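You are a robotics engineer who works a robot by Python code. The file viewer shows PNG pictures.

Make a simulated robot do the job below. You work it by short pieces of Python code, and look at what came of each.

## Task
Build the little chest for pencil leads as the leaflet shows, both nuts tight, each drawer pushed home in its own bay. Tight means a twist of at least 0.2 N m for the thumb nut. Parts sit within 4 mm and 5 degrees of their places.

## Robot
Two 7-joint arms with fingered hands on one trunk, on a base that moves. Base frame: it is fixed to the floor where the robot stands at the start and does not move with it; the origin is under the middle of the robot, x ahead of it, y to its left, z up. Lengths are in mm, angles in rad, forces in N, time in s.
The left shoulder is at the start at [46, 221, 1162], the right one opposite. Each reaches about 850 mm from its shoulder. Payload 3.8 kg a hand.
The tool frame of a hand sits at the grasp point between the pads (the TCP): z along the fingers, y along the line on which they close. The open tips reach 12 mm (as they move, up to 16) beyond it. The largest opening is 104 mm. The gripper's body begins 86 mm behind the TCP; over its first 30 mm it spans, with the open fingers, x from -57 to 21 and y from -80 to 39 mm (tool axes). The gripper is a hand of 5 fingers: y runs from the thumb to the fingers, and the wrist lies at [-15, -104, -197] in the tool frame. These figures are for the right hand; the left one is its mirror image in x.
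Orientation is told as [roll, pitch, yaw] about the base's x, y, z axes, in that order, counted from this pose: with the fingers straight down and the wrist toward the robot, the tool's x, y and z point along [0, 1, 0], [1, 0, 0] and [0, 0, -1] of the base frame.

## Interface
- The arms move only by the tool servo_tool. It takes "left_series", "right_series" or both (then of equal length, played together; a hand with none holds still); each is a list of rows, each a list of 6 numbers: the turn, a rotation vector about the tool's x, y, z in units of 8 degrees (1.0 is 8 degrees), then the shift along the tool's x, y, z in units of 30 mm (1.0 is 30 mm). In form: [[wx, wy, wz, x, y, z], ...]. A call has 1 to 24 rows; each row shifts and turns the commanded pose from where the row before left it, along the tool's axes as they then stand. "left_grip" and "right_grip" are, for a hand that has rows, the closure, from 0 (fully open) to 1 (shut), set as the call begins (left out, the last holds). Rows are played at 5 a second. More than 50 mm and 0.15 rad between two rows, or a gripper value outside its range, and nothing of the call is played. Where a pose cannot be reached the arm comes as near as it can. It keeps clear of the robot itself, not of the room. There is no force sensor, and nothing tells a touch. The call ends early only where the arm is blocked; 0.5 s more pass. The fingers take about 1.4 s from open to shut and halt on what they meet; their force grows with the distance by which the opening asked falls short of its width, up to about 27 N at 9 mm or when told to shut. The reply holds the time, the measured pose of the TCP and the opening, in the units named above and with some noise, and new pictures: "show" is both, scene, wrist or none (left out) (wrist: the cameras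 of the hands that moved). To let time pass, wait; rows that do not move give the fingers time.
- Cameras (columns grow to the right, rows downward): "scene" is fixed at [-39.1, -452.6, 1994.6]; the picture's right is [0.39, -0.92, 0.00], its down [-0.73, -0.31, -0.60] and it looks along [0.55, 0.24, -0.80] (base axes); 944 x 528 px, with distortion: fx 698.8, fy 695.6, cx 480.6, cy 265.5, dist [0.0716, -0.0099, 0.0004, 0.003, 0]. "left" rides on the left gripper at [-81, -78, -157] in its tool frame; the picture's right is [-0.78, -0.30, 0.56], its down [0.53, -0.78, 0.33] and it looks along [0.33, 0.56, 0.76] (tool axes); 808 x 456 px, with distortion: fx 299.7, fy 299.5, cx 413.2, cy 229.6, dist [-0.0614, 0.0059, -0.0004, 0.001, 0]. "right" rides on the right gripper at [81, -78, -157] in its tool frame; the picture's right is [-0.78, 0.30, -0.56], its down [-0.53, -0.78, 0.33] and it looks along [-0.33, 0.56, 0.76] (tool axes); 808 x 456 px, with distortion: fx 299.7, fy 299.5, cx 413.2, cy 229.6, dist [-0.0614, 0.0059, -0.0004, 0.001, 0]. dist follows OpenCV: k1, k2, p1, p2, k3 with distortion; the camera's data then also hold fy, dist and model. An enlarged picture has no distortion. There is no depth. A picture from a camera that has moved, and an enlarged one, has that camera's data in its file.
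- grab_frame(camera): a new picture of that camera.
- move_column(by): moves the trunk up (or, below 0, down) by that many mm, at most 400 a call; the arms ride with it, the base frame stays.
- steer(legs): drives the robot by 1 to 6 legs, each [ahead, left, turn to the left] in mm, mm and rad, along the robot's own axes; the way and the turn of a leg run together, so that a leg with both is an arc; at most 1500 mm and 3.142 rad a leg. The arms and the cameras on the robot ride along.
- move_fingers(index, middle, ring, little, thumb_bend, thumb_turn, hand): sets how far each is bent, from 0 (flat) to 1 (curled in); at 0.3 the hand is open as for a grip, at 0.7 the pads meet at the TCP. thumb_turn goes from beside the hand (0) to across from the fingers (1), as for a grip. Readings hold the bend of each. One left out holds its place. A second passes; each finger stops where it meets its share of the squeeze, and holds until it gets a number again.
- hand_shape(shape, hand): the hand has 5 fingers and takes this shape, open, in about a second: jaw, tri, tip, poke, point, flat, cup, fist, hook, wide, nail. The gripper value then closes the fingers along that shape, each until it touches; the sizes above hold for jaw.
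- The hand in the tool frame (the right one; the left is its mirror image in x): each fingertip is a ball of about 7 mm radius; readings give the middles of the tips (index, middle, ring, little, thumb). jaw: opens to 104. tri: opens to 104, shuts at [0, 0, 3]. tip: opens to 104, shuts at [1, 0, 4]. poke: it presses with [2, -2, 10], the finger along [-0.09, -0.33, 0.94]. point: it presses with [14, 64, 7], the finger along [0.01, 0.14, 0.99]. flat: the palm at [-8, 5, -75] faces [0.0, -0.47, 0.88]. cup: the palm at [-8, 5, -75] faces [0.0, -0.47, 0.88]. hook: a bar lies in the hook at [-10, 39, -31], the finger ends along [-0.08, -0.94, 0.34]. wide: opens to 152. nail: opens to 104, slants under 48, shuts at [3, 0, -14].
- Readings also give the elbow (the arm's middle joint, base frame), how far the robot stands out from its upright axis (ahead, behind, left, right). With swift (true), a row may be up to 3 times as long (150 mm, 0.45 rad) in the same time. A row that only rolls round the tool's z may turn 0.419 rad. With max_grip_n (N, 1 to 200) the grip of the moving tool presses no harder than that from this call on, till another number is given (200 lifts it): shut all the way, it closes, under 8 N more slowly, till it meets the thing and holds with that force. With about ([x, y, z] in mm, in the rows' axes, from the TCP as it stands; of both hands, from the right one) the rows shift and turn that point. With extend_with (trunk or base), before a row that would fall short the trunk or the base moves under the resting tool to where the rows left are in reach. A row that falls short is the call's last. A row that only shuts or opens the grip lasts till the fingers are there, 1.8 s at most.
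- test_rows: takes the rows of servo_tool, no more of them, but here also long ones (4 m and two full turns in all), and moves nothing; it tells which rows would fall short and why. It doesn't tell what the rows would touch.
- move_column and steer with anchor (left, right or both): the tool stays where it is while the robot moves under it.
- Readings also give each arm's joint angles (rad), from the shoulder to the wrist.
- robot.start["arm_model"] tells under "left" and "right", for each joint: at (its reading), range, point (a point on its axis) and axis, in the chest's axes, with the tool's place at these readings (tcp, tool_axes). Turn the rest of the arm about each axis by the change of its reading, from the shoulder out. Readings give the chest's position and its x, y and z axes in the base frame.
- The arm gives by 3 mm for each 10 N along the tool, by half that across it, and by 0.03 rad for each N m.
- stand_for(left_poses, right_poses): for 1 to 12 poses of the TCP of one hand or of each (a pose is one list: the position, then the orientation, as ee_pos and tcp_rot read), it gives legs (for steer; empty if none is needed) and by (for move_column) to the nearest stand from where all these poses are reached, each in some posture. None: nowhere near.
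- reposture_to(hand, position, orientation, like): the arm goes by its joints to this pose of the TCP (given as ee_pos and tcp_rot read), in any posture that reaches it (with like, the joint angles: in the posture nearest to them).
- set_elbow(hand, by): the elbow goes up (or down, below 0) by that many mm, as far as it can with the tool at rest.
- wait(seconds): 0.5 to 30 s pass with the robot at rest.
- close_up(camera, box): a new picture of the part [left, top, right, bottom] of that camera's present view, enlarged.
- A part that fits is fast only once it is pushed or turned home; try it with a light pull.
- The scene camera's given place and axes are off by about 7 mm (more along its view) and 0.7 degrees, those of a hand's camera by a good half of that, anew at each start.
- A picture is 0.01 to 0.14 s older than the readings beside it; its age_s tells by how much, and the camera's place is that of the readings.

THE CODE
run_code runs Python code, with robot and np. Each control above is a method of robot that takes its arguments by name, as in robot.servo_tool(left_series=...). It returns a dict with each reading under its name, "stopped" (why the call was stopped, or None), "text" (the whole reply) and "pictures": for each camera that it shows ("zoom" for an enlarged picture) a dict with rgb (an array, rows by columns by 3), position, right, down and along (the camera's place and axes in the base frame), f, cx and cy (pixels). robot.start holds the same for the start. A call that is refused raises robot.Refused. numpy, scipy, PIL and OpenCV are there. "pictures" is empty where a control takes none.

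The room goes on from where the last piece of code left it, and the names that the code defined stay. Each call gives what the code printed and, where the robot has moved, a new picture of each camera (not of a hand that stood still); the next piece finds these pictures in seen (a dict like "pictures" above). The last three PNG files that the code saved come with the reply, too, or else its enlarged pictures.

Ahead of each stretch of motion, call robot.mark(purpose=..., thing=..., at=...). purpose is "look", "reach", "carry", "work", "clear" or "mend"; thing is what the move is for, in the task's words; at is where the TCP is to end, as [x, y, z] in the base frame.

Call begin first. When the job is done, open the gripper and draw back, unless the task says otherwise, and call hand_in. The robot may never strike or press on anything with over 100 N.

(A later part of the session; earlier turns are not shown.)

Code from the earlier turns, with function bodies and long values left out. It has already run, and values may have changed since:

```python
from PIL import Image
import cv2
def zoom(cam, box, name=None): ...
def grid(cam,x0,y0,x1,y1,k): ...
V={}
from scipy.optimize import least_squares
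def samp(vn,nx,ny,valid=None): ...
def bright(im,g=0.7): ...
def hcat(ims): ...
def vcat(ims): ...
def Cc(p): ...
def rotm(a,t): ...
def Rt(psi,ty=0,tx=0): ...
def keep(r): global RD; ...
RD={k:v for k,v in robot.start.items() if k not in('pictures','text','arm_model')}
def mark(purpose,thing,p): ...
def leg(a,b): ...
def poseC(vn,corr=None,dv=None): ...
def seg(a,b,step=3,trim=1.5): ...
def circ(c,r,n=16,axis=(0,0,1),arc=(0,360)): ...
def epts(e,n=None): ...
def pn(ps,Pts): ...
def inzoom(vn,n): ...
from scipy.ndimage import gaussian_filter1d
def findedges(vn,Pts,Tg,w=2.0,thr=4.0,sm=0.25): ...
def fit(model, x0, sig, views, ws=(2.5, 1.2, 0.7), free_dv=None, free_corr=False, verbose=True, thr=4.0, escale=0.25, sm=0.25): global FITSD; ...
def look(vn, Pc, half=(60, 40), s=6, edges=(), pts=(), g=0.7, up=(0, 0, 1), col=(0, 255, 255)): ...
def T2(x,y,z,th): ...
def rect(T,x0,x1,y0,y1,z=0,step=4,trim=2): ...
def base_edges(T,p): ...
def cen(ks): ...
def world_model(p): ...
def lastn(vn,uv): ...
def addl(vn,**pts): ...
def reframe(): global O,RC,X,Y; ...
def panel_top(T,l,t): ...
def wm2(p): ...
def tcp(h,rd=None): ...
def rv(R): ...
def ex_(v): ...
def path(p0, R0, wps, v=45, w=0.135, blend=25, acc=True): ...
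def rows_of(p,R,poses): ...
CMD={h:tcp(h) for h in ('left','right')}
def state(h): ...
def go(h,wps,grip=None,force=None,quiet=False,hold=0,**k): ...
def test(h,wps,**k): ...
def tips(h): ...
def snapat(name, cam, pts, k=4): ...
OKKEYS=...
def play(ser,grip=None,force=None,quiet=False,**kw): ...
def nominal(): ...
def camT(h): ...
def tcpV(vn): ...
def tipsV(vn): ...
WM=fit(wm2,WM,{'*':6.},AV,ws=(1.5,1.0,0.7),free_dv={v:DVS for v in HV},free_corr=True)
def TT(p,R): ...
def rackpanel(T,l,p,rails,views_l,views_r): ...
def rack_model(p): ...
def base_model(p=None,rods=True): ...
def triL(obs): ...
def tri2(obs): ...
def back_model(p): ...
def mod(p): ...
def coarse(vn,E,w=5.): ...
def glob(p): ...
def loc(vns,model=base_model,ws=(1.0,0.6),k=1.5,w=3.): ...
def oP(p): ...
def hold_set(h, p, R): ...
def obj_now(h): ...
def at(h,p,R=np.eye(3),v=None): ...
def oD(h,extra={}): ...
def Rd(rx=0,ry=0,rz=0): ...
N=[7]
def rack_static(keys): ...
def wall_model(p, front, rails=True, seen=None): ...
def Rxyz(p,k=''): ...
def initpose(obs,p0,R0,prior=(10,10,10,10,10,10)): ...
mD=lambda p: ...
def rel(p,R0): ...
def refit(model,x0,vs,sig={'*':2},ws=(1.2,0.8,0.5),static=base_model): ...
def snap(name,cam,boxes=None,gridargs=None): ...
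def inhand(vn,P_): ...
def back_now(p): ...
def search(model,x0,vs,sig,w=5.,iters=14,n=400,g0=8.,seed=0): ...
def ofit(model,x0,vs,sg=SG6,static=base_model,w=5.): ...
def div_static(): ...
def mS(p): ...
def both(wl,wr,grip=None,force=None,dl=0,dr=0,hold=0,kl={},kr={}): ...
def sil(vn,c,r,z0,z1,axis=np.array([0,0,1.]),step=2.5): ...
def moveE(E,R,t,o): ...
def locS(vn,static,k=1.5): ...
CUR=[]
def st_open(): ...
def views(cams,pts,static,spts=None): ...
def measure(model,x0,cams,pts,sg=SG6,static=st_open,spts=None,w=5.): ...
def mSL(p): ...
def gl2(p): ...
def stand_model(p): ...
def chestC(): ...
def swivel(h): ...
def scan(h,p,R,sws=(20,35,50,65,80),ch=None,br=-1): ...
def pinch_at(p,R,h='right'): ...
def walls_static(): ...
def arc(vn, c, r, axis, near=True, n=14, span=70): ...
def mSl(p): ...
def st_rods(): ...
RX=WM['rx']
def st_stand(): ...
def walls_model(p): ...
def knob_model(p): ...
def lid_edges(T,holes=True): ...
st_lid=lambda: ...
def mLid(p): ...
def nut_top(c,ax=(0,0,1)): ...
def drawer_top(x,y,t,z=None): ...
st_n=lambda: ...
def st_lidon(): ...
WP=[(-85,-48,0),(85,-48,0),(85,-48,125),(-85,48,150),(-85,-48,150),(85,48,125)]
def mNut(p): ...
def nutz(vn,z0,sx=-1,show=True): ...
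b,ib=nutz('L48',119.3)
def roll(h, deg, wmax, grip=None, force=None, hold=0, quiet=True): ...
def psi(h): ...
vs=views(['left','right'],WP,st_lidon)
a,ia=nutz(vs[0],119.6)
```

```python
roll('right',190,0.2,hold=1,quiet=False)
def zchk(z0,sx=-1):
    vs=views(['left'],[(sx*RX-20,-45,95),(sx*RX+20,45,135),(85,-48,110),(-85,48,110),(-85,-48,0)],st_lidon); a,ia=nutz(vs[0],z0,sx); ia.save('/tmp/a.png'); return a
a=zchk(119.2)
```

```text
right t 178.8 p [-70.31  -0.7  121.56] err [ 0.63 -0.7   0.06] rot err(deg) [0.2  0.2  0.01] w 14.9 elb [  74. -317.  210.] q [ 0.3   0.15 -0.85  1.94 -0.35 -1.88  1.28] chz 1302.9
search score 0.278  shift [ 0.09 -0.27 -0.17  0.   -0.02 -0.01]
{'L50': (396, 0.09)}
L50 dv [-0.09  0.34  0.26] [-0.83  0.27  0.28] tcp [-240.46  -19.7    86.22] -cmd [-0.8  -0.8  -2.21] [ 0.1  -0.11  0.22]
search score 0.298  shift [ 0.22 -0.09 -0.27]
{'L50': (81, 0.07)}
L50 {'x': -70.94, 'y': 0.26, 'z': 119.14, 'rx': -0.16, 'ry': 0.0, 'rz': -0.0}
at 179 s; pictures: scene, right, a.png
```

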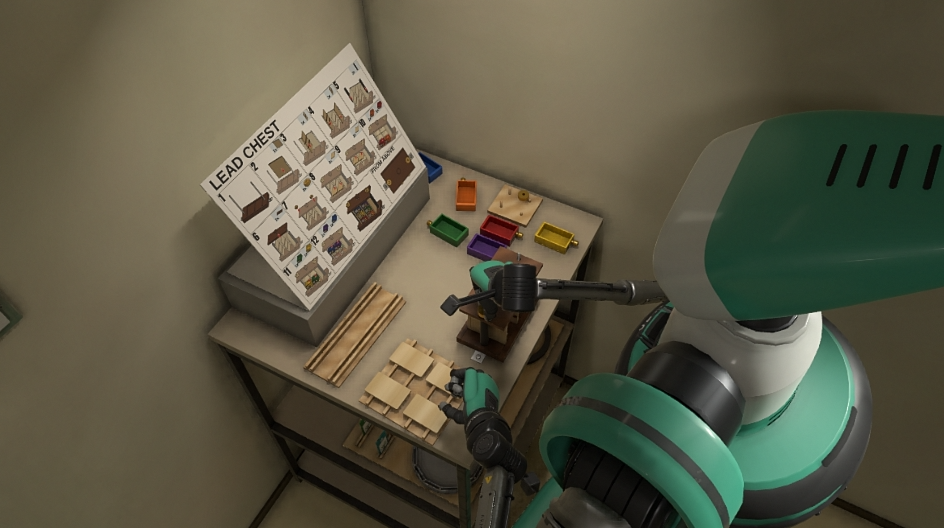

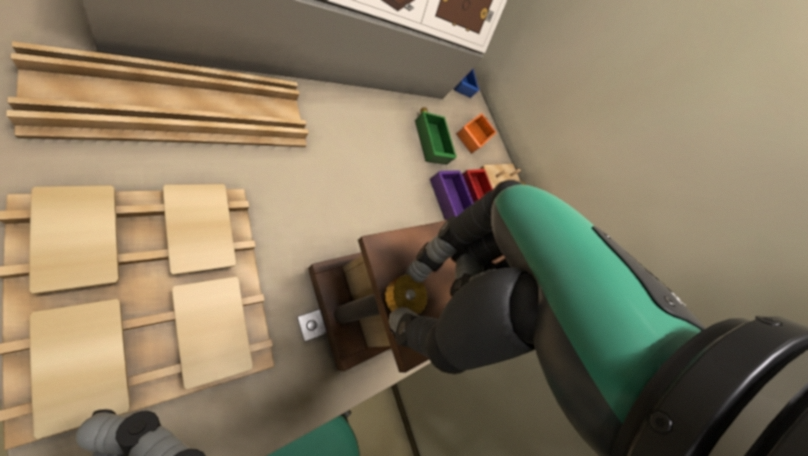

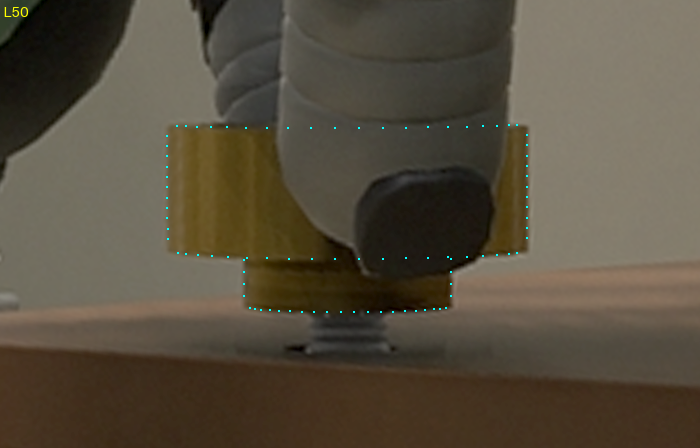

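```python
def rollrows(deg,wmax):
    tot=abs(np.radians(deg)); n=int(np.ceil(tot/wmax))+1
    w=np.ones(n); w[0]=w[-1]=0.5; w*=tot/w.sum()*np.sign(deg)
    return [[0,0,float(a/np.radians(8)),0,0,0] for a in w]
def raw(h,rows,grip=None,force=None):
    a={h+'_series':rows}
    if grip is not None: a[h+'_grip']=grip
    if force: a['max_grip_n']=force
    r=keep(robot.servo_tool(**a)); c,R=CMD[h]
    for x in rows: c=c+R@(np.array(x[3:],float)*30); R=R@ex_(np.radians(8)*np.array(x[:3],float))
    CMD[h]=(c,R)
    extra=[l for l in r['text'].split('\n') if l.split(':')[0] not in OKKEYS]
    if extra: print('NOTE',extra)
    if r['stopped'] or extra: raise RuntimeError('stopped')
    return r
def stroke(z,hi,lo,force=12,h='right',wt=0.21,hold=0):
    back=((hi-psi(h))%360); rows=rollrows(-back,0.27); rows[0][5]=float((CMD[h][0][2]-z)/30)
    raw(h,[[0]*6]+rows,0.62); w0=RD[h+'_gripper_width']; t0=RD['t']; e0=Cc(RD[h+'_elbow'])
    raw(h,[[0]*6]+rollrows((hi-lo)%360,wt)+[[0]*6]*hold,1,force)
    p,R=tcp(h); print('t',t0,RD['t'],'w',w0,RD[h+'_gripper_width'],'err',p-CMD[h][0],np.degrees(rv(R@CMD[h][1].T)),'q6',RD[h+'_joint angles'][5],'elb',e0.round(),Cc(RD[h+'_elbow']).round())
zn=119.14
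mark('work','thumb nut',(-RX,0,118.5))
for k in range(2):
    stroke(zn+1.1,240,42,hold=k); zn-=198/360
a=zchk(zn)
```

```text
t 183.3 188.1 w 39.1 18.9 err [-0.53  0.02 -0.48] [-0.03  0.2  -0.14] q6 -1.918 elb [ 135. -188.  327.] [  71. -314.  208.]
t 192.5 198.0 w 40.2 18.5 err [ 2.43 -0.66  0.97] [ 0.12 -0.05 -0.2 ] q6 -1.932 elb [ 138. -184.  330.] [  80. -305.  216.]
search score 0.280  shift [ 0.47  0.03  0.44  0.03 -0.1   0.06]
{'L51': (391, 0.07)}
L51 dv [-0.52 -0.32 -0.54] [-0.12  1.33 -0.33] tcp [-240.13  -19.96   86.43] -cmd [-0.47 -1.06 -2.  ] [ 0.11 -0.08  0.21]
search score 0.314  shift [0.15 0.05 0.14]
{'L51': (81, 0.07)}
L51 {'x': -70.94, 'y': 0.15, 'z': 118.07, 'rx': 0.07, 'ry': -0.0, 'rz': -0.0}
at 198 s; pictures: scene, right, a.png
```

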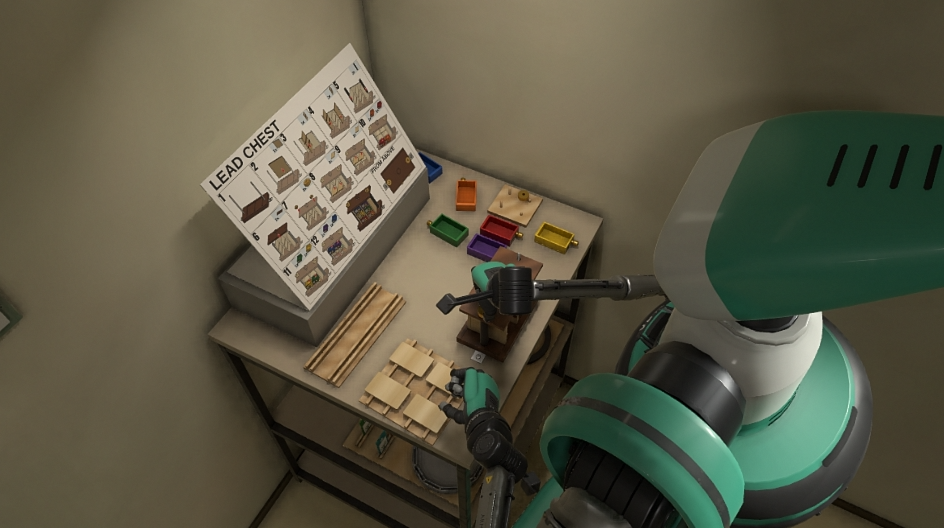

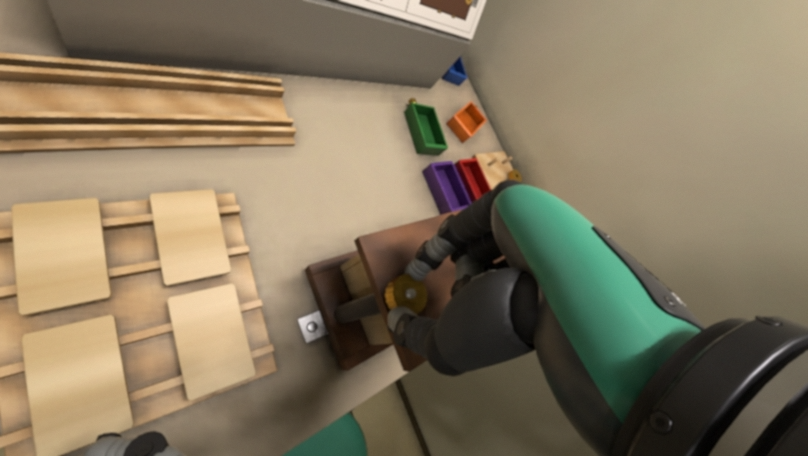

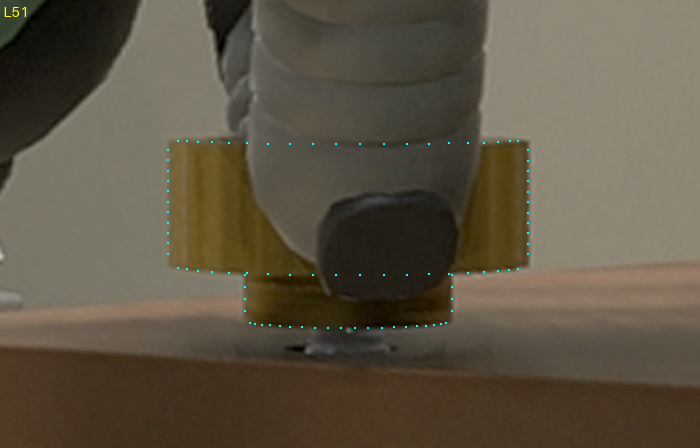

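```python
zn=118.07
mark('work','thumb nut',(-RX,0,118))
for k in range(3):
    stroke(zn+1.3,240,42,hold=int(k==2)); zn-=198/360
a=zchk(zn)
```

```text
t 202.3 207.2 w 40.7 18.9 err [ 1.1  -0.36  0.29] [ 0.18  0.23 -0.43] q6 -1.934 elb [ 138. -182.  334.] [  84. -305.  221.]
t 211.6 216.6 w 38.6 19.3 err [ 0.31 -0.52  0.74] [ 0.26  0.31 -0.37] q6 -1.941 elb [ 143. -183.  336.] [  90. -297.  223.]
t 221.0 225.9 w 38.8 17.5 err [ 2.04  0.51 -0.11] [ 0.3   0.27 -0.77] q6 -1.95 elb [ 142. -182.  339.] [ 100. -290.  226.]
search score 0.280  shift [ 0.67  0.04  0.87  0.01 -0.09  0.03]
{'L52': (387, 0.07)}
L52 dv [-0.55 -0.09 -0.9 ] [-0.65  1.15  0.03] tcp [-240.24  -19.73   85.96] -cmd [-0.58 -0.83 -2.47] [ 0.07 -0.09  0.23]
search score 0.308  shift [ 0.21  0.04 -0.15]
{'L52': (82, 0.04)}
L52 {'x': -70.94, 'y': 0.19, 'z': 116.44, 'rx': -0.12, 'ry': 0.0, 'rz': -0.0}
at 226 s; pictures: scene, a.png
```

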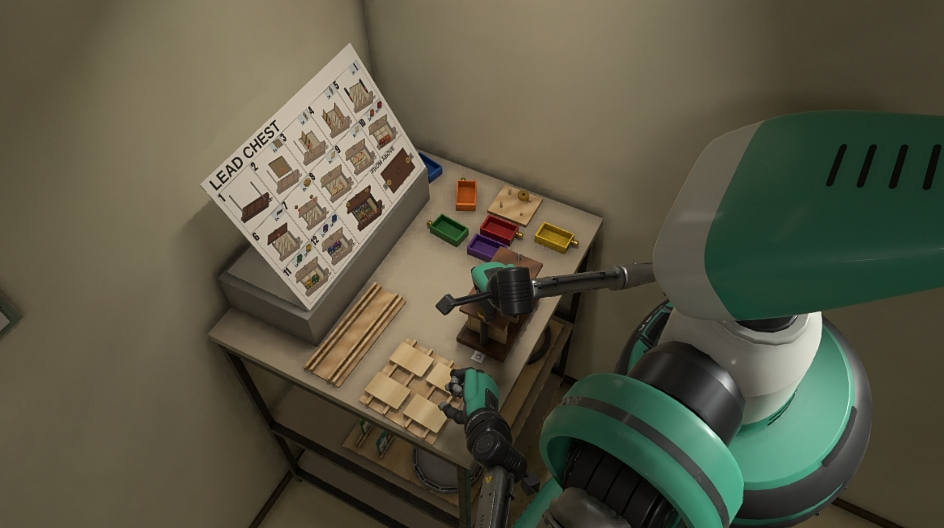

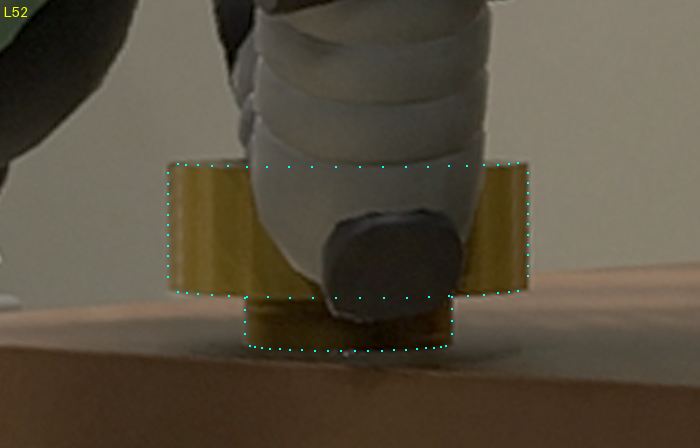

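```python
mark('work','thumb nut',(-RX,0,117.6))
h='right'
back=((240-psi(h))%360); rows=rollrows(-back,0.27); rows[0][5]=float((CMD[h][0][2]-117.5)/30)
raw(h,[[0]*6]+rows,0.62)
raw(h,[[0]*6]+rollrows(150,0.2)+[[0]*6],1,22)
state(h); print(tips(h)[[0,4]])
vs=views(['left','right'],WP,st_lidon); a,ia=nutz(vs[0],116.1)
hcat([ia,look(vs[1],(-RX,0,116),(25,16),14)]).save('/tmp/a.png')
```

```text
right t 234.9 p [-69.58   0.16 117.86] err [1.36 0.16 0.36] rot err(deg) [ 0.12  0.17 -0.36] w 18.3 elb [ 197. -310.  265.] q [ 0.5   0.59 -1.02  2.1   0.21 -1.4   0.94] chz 1303.7
[[  0.5  14.6   3.7]
 [  1.4 -16.4   1.7]]
search score 0.277  shift [ 0.53 -0.06  0.48  0.05 -0.08  0.04]
{'L53': (393, 0.08)}
L53 dv [-0.52 -0.08 -0.51] [-0.95  1.37  0.05] tcp [-240.21  -19.55   86.12] -cmd [-0.55 -0.65 -2.31] [ 0.03 -0.1   0.23]
search score 0.196  shift [ 1.86  0.69  0.02 -0.04 -0.08  0.14]
{'R53': (181, 0.15)}
R53 dv [-1.8  -0.71 -0.26] [ 0.06  0.81 -0.78] tcp [-71.27  -0.78 118.25] -cmd [-0.33 -0.78  0.75] [-0.04  0.23 -0.32]
search score 0.270  shift [ 0.35 -0.16 -0.53]
{'L53': (79, 0.08)}
L53 {'x': -70.94, 'y': 0.4, 'z': 115.99, 'rx': -0.52, 'ry': 0.0, 'rz': -0.0}
at 235 s; pictures: scene, right, a.png
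```

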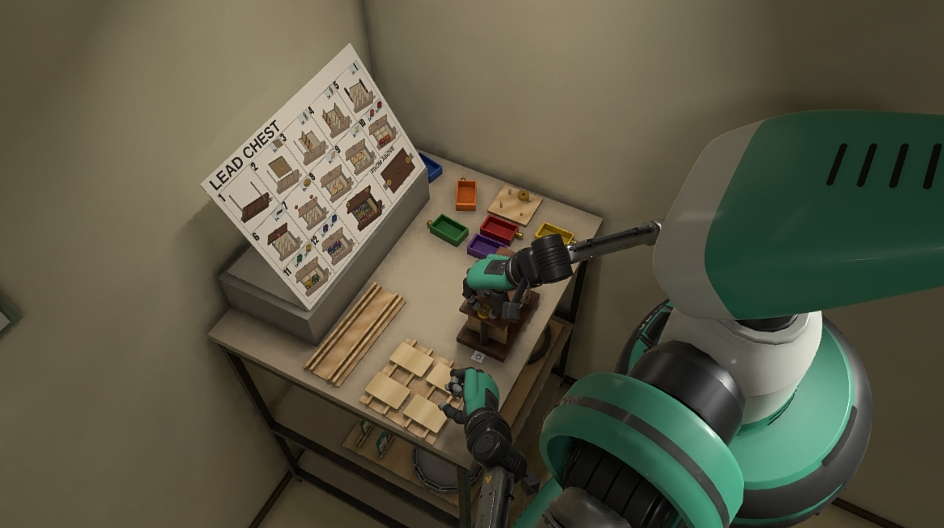

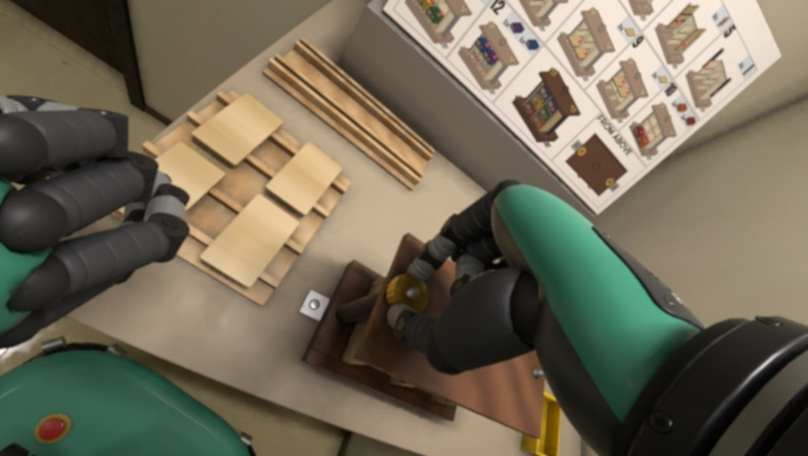

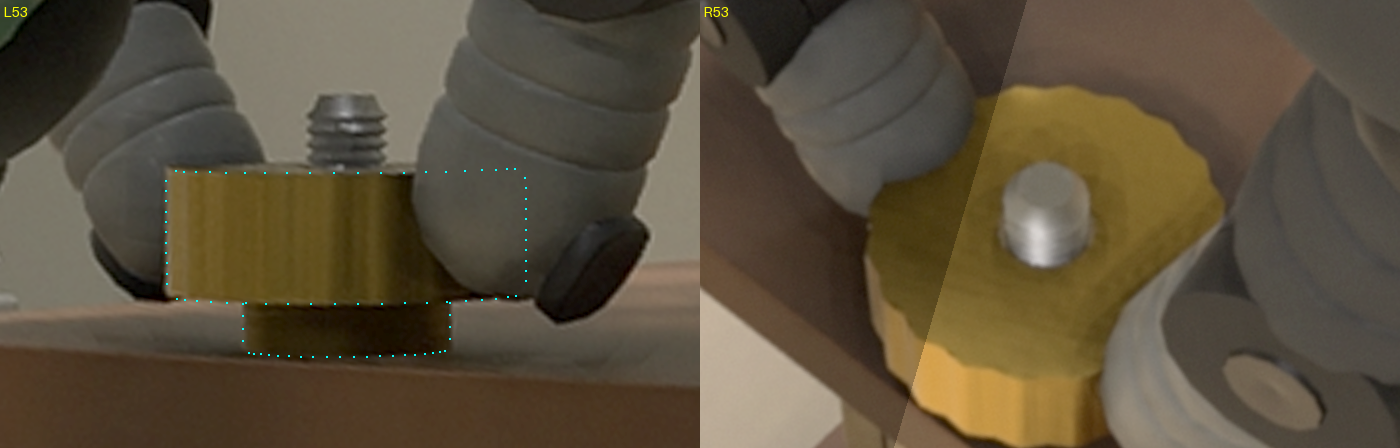

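```python
from scipy.ndimage import gaussian_filter
def nuttop(vn,sx=-1,z=116.0,s=20):
    # rectified top of the nut (chest axes), centred by a fit
    old=list(CUR); CUR[:]=[vn]
    m=lambda p:[(circ((p['x'],p['y'],z),12.74,48),None)]
    x=search(m,dict(x=sx*RX,y=0),[vn],dict(x=1,y=1),3.); CUR[:]=old
    g=(np.arange(-15*s,15*s)+.5)/s; X,Y=np.meshgrid(g+x['x'],-g+x['y']); n,_=pn(poseC(vn),np.c_[X.ravel(),Y.ravel(),np.full(X.size,z)])
    im=samp(vn,n[:,0].reshape(X.shape),n[:,1].reshape(X.shape))
    return im
def brush(im,s=20):
    L=im.astype(float).mean(2); hp=gaussian_filter(L,1.5)-gaussian_filter(L,8); gy,gx=np.gradient(hp)
    g=(np.arange(im.shape[0])+.5)/s-15; X,Y=np.meshgrid(g,-g); r=np.hypot(X,Y)
    ok=(r<11)&(r>4.5)&(im[...,0].astype(int)-im[...,2]>45)
    from scipy.ndimage import binary_erosion
    ok=binary_erosion(ok,iterations=16)
    a=(gx+1j*-gy)[ok]; zz=(a*a).sum(); return (np.degrees(np.angle(zz))/2+90)%180, abs(zz)/(abs(a)**2).sum(), hp*ok
T0=nuttop('R53'); print(brush(T0)[:2])
roll('right',20,0.12,hold=2,quiet=False); print(tips('right')[[0,4]])
vs=views(['right'],WP,st_lidon); T1=nuttop(vs[0]); print(brush(T1)[:2])
def hpim(T): return Image.fromarray(np.clip(128+brush(T)[2]*30,0,255).astype(np.uint8)).convert('RGB')
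vcat([hcat([Image.fromarray(bright(T,0.7)) for T in (T0,T1)]),hcat([hpim(T) for T in (T0,T1)])]).save('/tmp/a.png')
```

```text
search score 0.249  shift [-0.38  0.07]
(np.float64(28.29911453411406), np.float64(0.09002614972799054))
right t 236.5 p [-70.68   0.18 117.86] err [0.26 0.18 0.36] rot err(deg) [ 0.07 -0.15 -0.24] w 18.9 elb [ 159. -303.  247.] q [ 0.46  0.45 -1.02  2.06  0.01 -1.65  1.19] chz 1303.7
[[  0.5  15.9   3.6]
 [  0.7 -17.8   1.7]]
search score 0.171  shift [1.88 1.4  0.27 0.04 0.07 0.01]
{'R54': (158, 0.1)}
R54 dv [-1.53 -1.31 -0.65] [-0.47  0.2  -0.08] tcp [-72.42  -0.38 118.26] -cmd [-1.48 -0.38  0.76] [ 0.03 -0.11 -0.21]
search score 0.248  shift [-0.4   0.27]
(np.float64(5.99800148389329), np.float64(0.277008386102649))
at 236 s; pictures: scene, right, a.png
```

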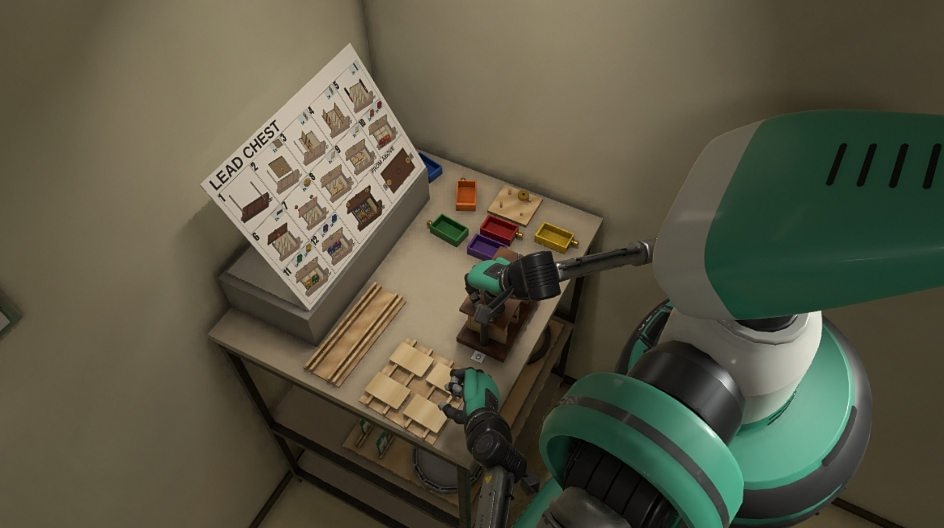

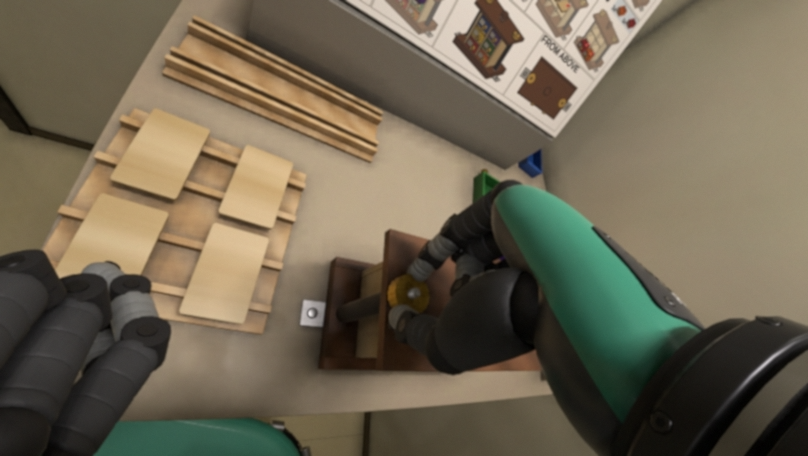

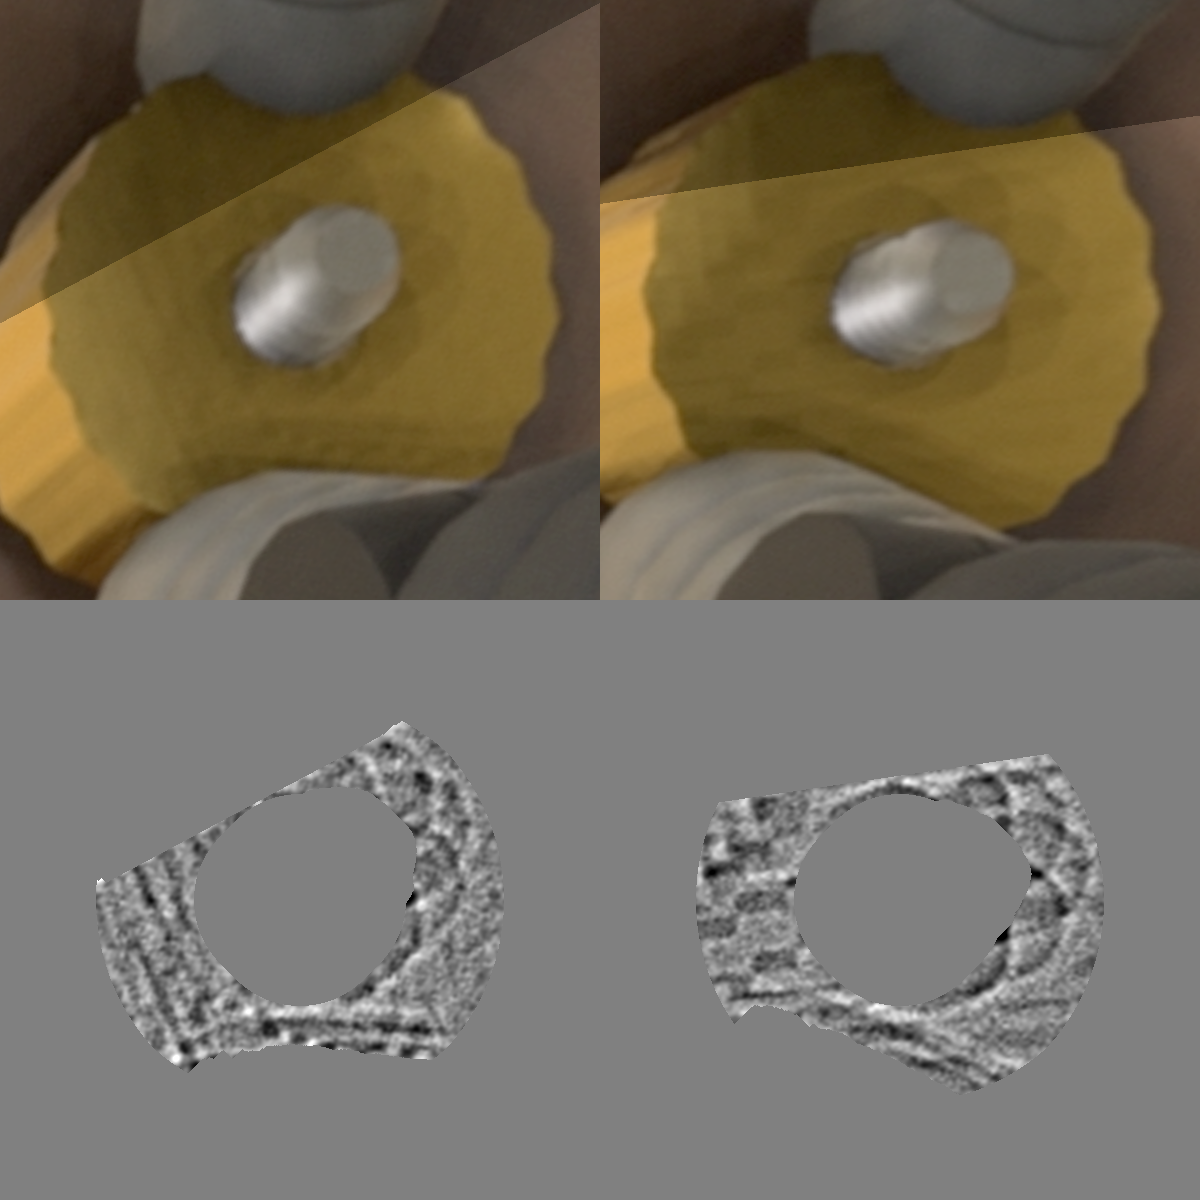

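```python
def lobes(vn,sx=-1,z=116.0,verbose=True):
    old=list(CUR); CUR[:]=[vn]
    m=lambda p:[(circ((p['x'],p['y'],z),12.74,48),None)]
    import io,contextlib
    with contextlib.redirect_stdout(io.StringIO()): x=search(m,dict(x=sx*RX,y=0),[vn],dict(x=1,y=1),3.)
    CUR[:]=old; o=poseC(vn)[0]; a0=np.degrees(np.arctan2(x['y']-o[1],x['x']-o[0]))
    th=np.radians(a0+np.arange(-35,50,0.5)); rr=np.arange(11.3,14.3,0.02)
    P=np.stack([x['x']+np.cos(th)[:,None]*rr,x['y']+np.sin(th)[:,None]*rr,np.full((len(th),len(rr)),z)],-1); n,_=pn(poseC(vn),P.reshape(-1,3))
    im=samp(vn,n[:,0].reshape(len(th),-1),n[:,1].reshape(len(th),-1)).astype(float); f=(im[...,1]-im[...,2])/(im.sum(2)+1)
    g=-gaussian_filter1d(gaussian_filter1d(f,5,axis=1,order=1),1,axis=0); re=rr[g.argmax(1)]
    out={}
    for k in (16,18,20,22,24):
        A=np.c_[np.ones_like(th),np.cos(th),np.sin(th),np.cos(k*th),np.sin(k*th)]; c=np.linalg.lstsq(A,re,rcond=None)[0]
        out[k]=(round(float(np.hypot(c[3],c[4])),3),round(float(np.degrees(np.arctan2(c[4],c[3]))/k),2),round(float(np.std(A@c-re)),3))
    if verbose: print(vn,round(a0),out)
    return out
lobes('R53');lobes('R54')
def rawcrop(vn,c=(-0.02,0.215),hw=0.11,n=600):
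    u,v=np.meshgrid(c[0]+np.linspace(-hw,hw,n),c[1]+np.linspace(-hw,hw,n)); return Image.fromarray(bright(samp(vn,u,v),0.7))
hcat([rawcrop(v) for v in ('R53','R54')]).save('/tmp/a.png')
```

```text
R53 41 {16: (0.174, 10.97, 0.393), 18: (0.152, -4.43, 0.397), 20: (0.025, 4.24, 0.411), 22: (0.159, -3.06, 0.396), 24: (0.207, 2.2, 0.385)}
R54 21 {16: (0.249, -4.46, 0.454), 18: (0.17, 0.78, 0.471), 20: (0.064, -7.55, 0.483), 22: (0.201, -2.35, 0.465), 24: (0.161, 1.08, 0.472)}
at 236 s; pictures: a.png
```

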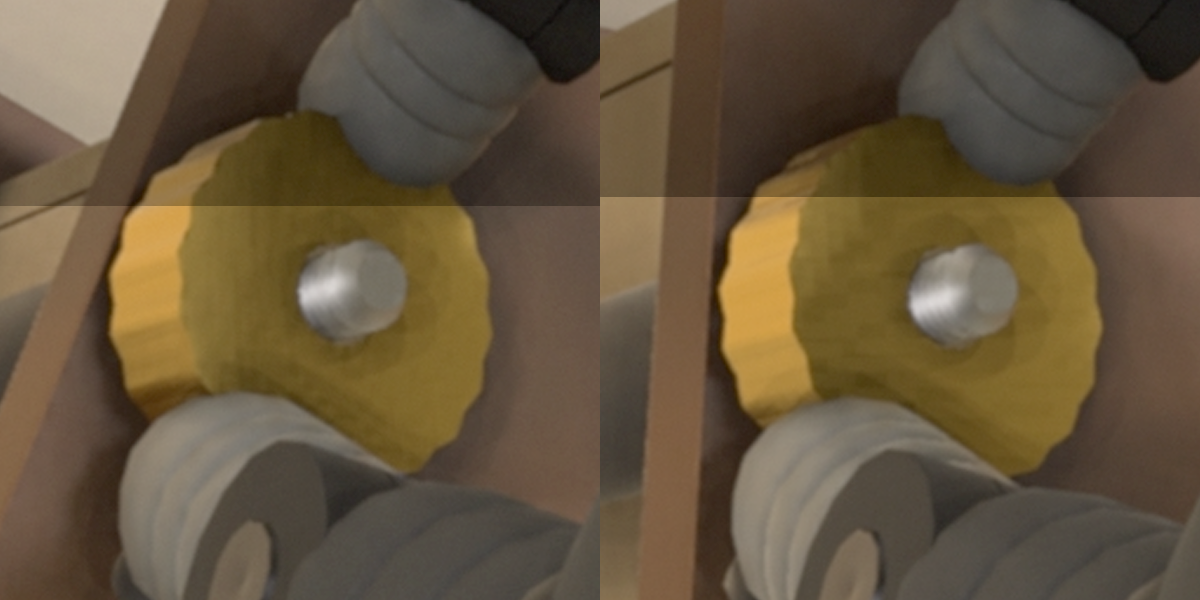

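```python
import io,contextlib
def lobes(vn,sx=-1,z=116.0,rng=(-62,18)):
    old=list(CUR); CUR[:]=[vn]
    m=lambda p:[(circ((p['x'],p['y'],z),12.74,48),None)]
    with contextlib.redirect_stdout(io.StringIO()): x=search(m,dict(x=sx*RX,y=0),[vn],dict(x=1,y=1),3.)
    CUR[:]=old; o=poseC(vn)[0]; a0=np.degrees(np.arctan2(x['y']-o[1],x['x']-o[0]))
    th=np.radians(a0+np.arange(*rng,0.5)); rr=np.arange(11.0,14.5,0.02)
    P=np.stack([x['x']+np.cos(th)[:,None]*rr,x['y']+np.sin(th)[:,None]*rr,np.full((len(th),len(rr)),z)],-1); n,_=pn(poseC(vn),P.reshape(-1,3))
    im=samp(vn,n[:,0].reshape(len(th),-1),n[:,1].reshape(len(th),-1)).astype(float); f=(im[...,1]-im[...,2])/(im.sum(2)+1)
    f=gaussian_filter1d(f,2,axis=1); lo=f[:,-25:].mean(1,keepdims=True); hi=f[:,:25].mean(1,keepdims=True); re=rr[0]+0.02*np.clip((f-lo)/(hi-lo),0,1).sum(1)
    out={}
    for k in (18,20,22,24):
        A=np.c_[np.ones_like(th),np.cos(th),np.sin(th),np.cos(k*th),np.sin(k*th)]; c=np.linalg.lstsq(A,re,rcond=None)[0]
        out[k]=(round(float(np.hypot(c[3],c[4])),3),round(float(np.degrees(np.arctan2(c[4],c[3]))/k),2),round(float(np.std(A@c-re)),3))
    print(vn,round(a0),out); return out
lobes('R53');lobes('R54')
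def nview(sx=-1):
    n=N[0];N[0]+=1; vn='R%d'%n; snap(vn,'right'); V[vn]['z']=grid('right',200,90,600,450,4); V[vn]['z']=[zoom('right',[345,255,480,331])]+V[vn]['z']; CUR[:]=[vn]; return vn
```

```text
R53 41 {18: (0.119, -6.53, 0.097), 20: (0.174, -3.86, 0.036), 22: (0.131, -1.72, 0.087), 24: (0.034, 0.34, 0.125)}
R54 21 {18: (0.125, -2.3, 0.095), 20: (0.179, -2.19, 0.039), 22: (0.128, -2.22, 0.094), 24: (0.034, -2.89, 0.127)}
at 236 s; pictures: none, as the robot has not moved
```

```python
roll('right',12,0.1,hold=2,quiet=False); print(tips('right')[[0,4]])
vn=nview(); locS(vn,st_lidon); lobes(vn); hcat([rawcrop(v) for v in ('R54',vn)]).save('/tmp/a.png')
```

```text
right t 237.7 p [-70.35  -0.2  117.76] err [ 0.59 -0.2   0.26] rot err(deg) [ 0.24  0.05 -0.04] w 18.5 elb [ 140. -297.  236.] q [ 0.46  0.37 -1.02  2.01 -0.07 -1.78  1.33] chz 1303.3
[[  0.5  15.9   3.6]
 [  0.7 -17.8   1.7]]
search score 0.129  shift [ 0.93  0.76  0.44 -0.01 -0.02  0.07]
{'R55': (127, 0.1)}
R55 dv [-1.1  -0.72 -0.26] [-0.1   0.25 -0.43] tcp [-72.24  -0.77 118.35] -cmd [-1.3  -0.77  0.85] [0.24 0.04 0.02]
R55 9 {18: (0.114, 6.73, 0.096), 20: (0.172, 4.54, 0.039), 22: (0.125, 2.89, 0.09), 24: (0.026, 1.87, 0.124)}
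at 238 s; pictures: scene, right, a.png
```

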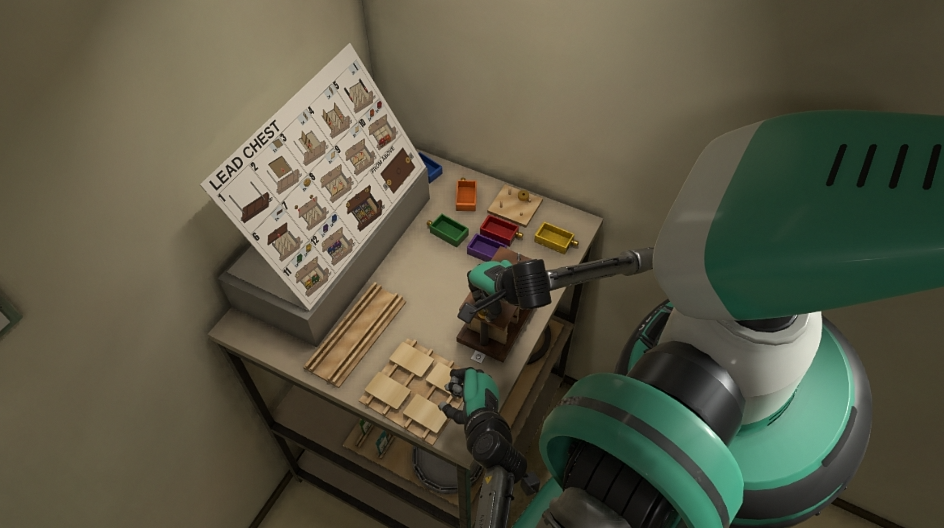

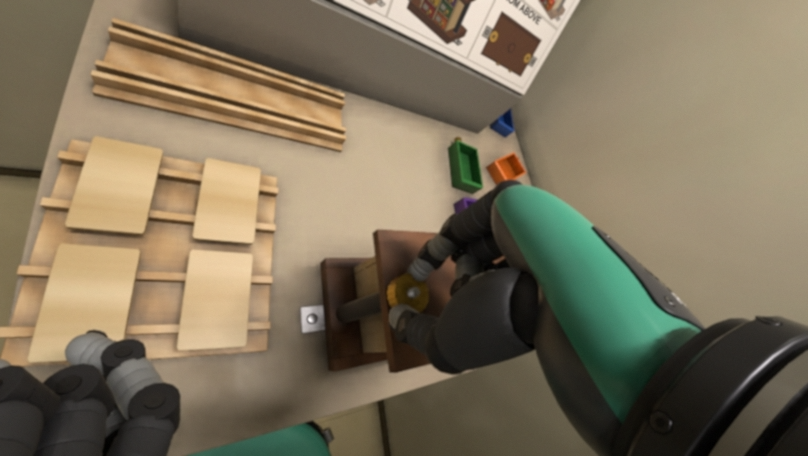

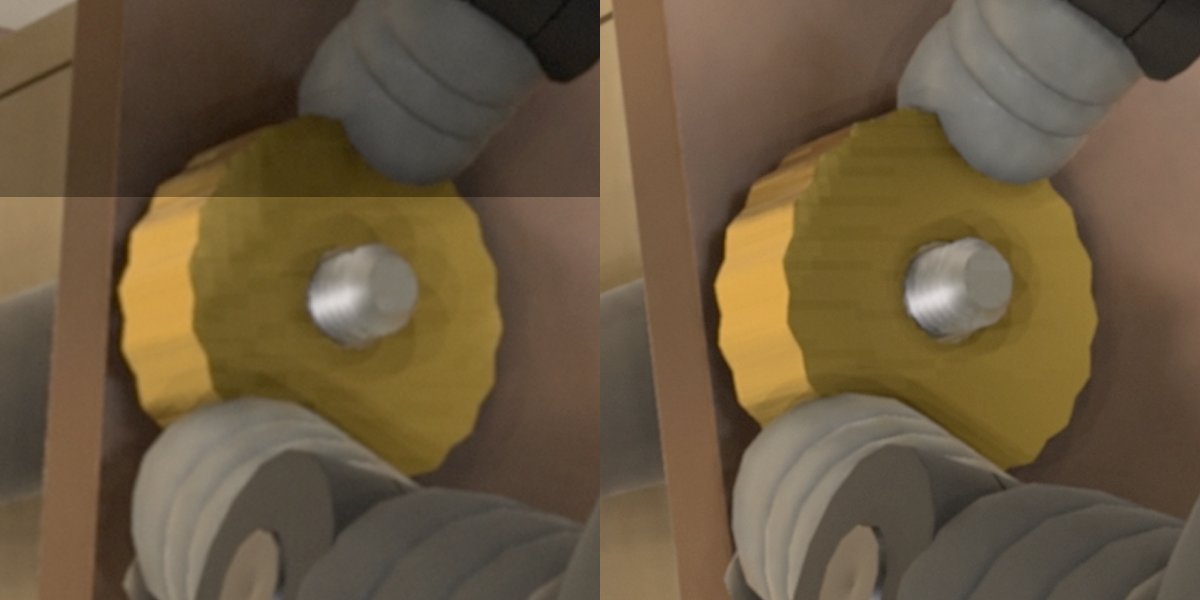

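```python
roll('right',13,0.1,hold=2,quiet=False); print(tips('right')[[0,4]])
vn=nview(); locS(vn,st_lidon); lobes(vn); hcat([rawcrop(v) for v in ('R55',vn)]).save('/tmp/a.png')
```

```text
right t 239.0 p [-70.65  -0.22 117.76] err [ 0.29 -0.22  0.26] rot err(deg) [ 0.   -0.   -0.39] w 18.5 elb [ 109. -287.  232.] q [ 0.45  0.27 -1.    1.93 -0.15 -1.93  1.47] chz 1303.3
[[  1.3  15.2   3.1]
 [  0.7 -17.8   1.7]]
search score 0.129 next 0.126 shift [-0.79  0.8   0.74 -0.02 -0.02  0.02]
{'R56': (100, 0.08)}
R56 dv [ 0.68 -0.7  -0.69] [-0.28  0.1  -0.26] tcp [-68.67  -0.68 118.96] -cmd [ 2.27 -0.68  1.46] [ 0.01 -0.09 -0.3 ]
R56 -4 {18: (0.142, -3.63, 0.539), 20: (0.135, -3.54, 0.54), 22: (0.115, -3.5, 0.542), 24: (0.056, -4.22, 0.547)}
at 239 s; pictures: scene, right, a.png
```

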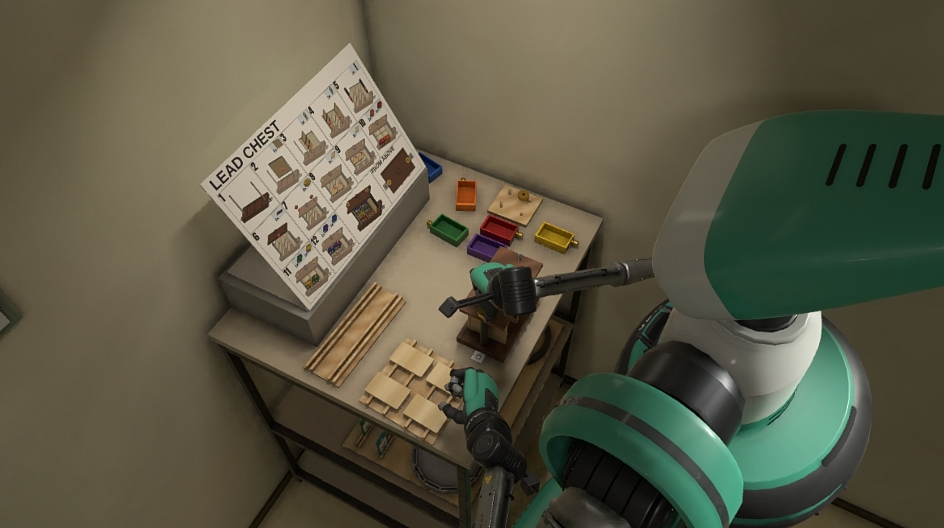

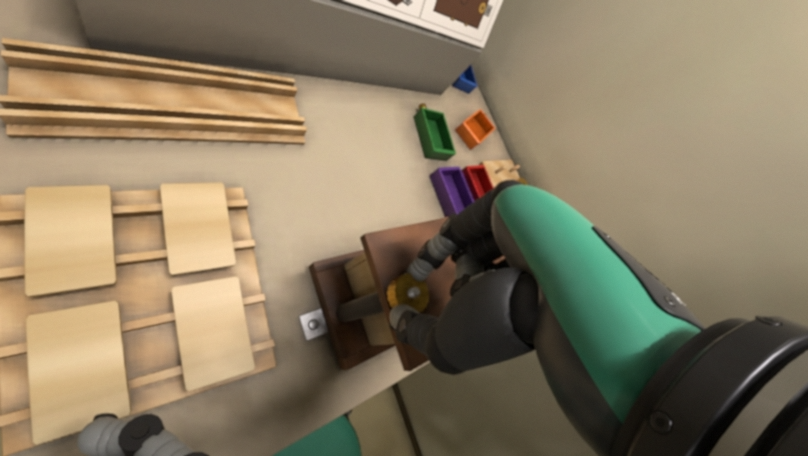

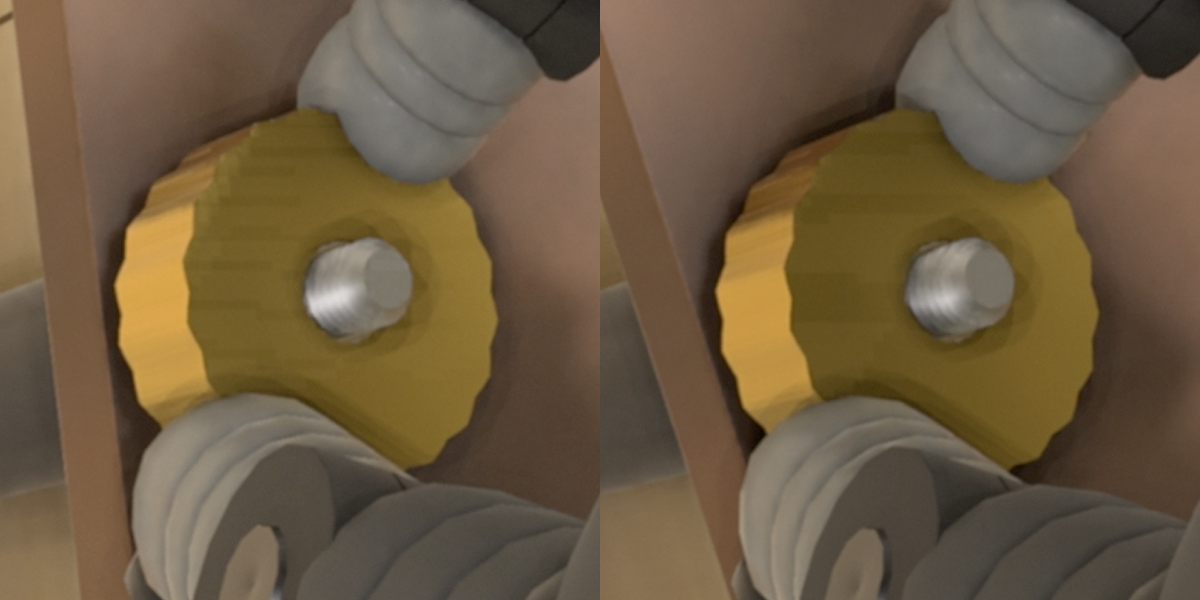

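```python
def fullview(cam='right',k=3):
    n=N[0];N[0]+=1; vn=cam[0].upper()+str(n); snap(vn,cam); V[vn]['z']=grid(cam,0,0,808,456,k); return vn
def relpose(va,vb,pts,half=0.05):
    # small motion of the camera between two views, from patches round known points (chest frame)
    p,R=poseC(va); A=[];B=[]
    for P in pts:
        n,d=pn((p,R),np.array(P,float)); g=np.linspace(-half,half,91); u,v=np.meshgrid(n[0]+g,n[1]+g); st=g[1]-g[0]
        a=samp(va,u,v).astype(np.float32).mean(2); b=samp(vb,u,v).astype(np.float32).mean(2)
        a=cv2.GaussianBlur(a,(0,0),1.2);b=cv2.GaussianBlur(b,(0,0),1.2)
        try: cc,Wm=cv2.findTransformECC(a,b,np.eye(2,3,dtype=np.float32),cv2.MOTION_TRANSLATION,(3,60,1e-6),None,1)
        except Exception: continue
        if cc>0.97: A.append(P);B.append(n+Wm[:,2]*st)
    A=np.array(A,float);B=np.array(B); c=CMD[V[va]['cam']][0]
    def r_(y):
        Q=ex_(y[3:]); return ((pn((c+y[:3]+Q@(p-c),R@Q.T),A)[0]-B)*1000).ravel()
    s=least_squares(r_,np.zeros(6),loss='soft_l1',f_scale=0.1,x_scale=[1,1,1,.003,.003,.003]); print(len(A),'pts res',np.median(abs(s.fun)).round(3),'shift',s.x[:3],'rot deg',np.degrees(s.x[3:]).round(3)); return s.x
PTS=[]
for k in '1234':
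    T=T2(WM['s%sx'%k],WM['s%sy'%k],WM['sz'],WM['s%st'%k]); PTS+=[T(a*21,b*35.5) for a in (-1,1) for b in (-1,1)]
PTS+=[(-83,45,103),(-83,-45,103),(-83.7,54,0),(-83.7,-47.7,0),(150,198,5),(257,213,5),(130,135,5),(205,285,-17),(205,285,84)]
va=fullview(); V[va]['dv']=V['R56']['dv']*0
go('right',[(None,None)],grip=0.62,hold=1)
vb=fullview(); relpose(va,vb,PTS)
```

```text
right t 240.9 p [-70.95  -0.24 117.66] err [-0.01 -0.24  0.16] rot err(deg) [ 0.   -0.   -0.39] w 40.6 elb [ 109. -290.  232.] q [ 0.45  0.27 -1.    1.93 -0.15 -1.92  1.47] chz 1303.3
22 pts res 0.058 shift [-0.35 -0.   -0.14] rot deg [-0.07  0.01 -0.02]
at 241 s; pictures: scene, right, 894_zoom.png, 895_zoom.png, 896_zoom.png
```

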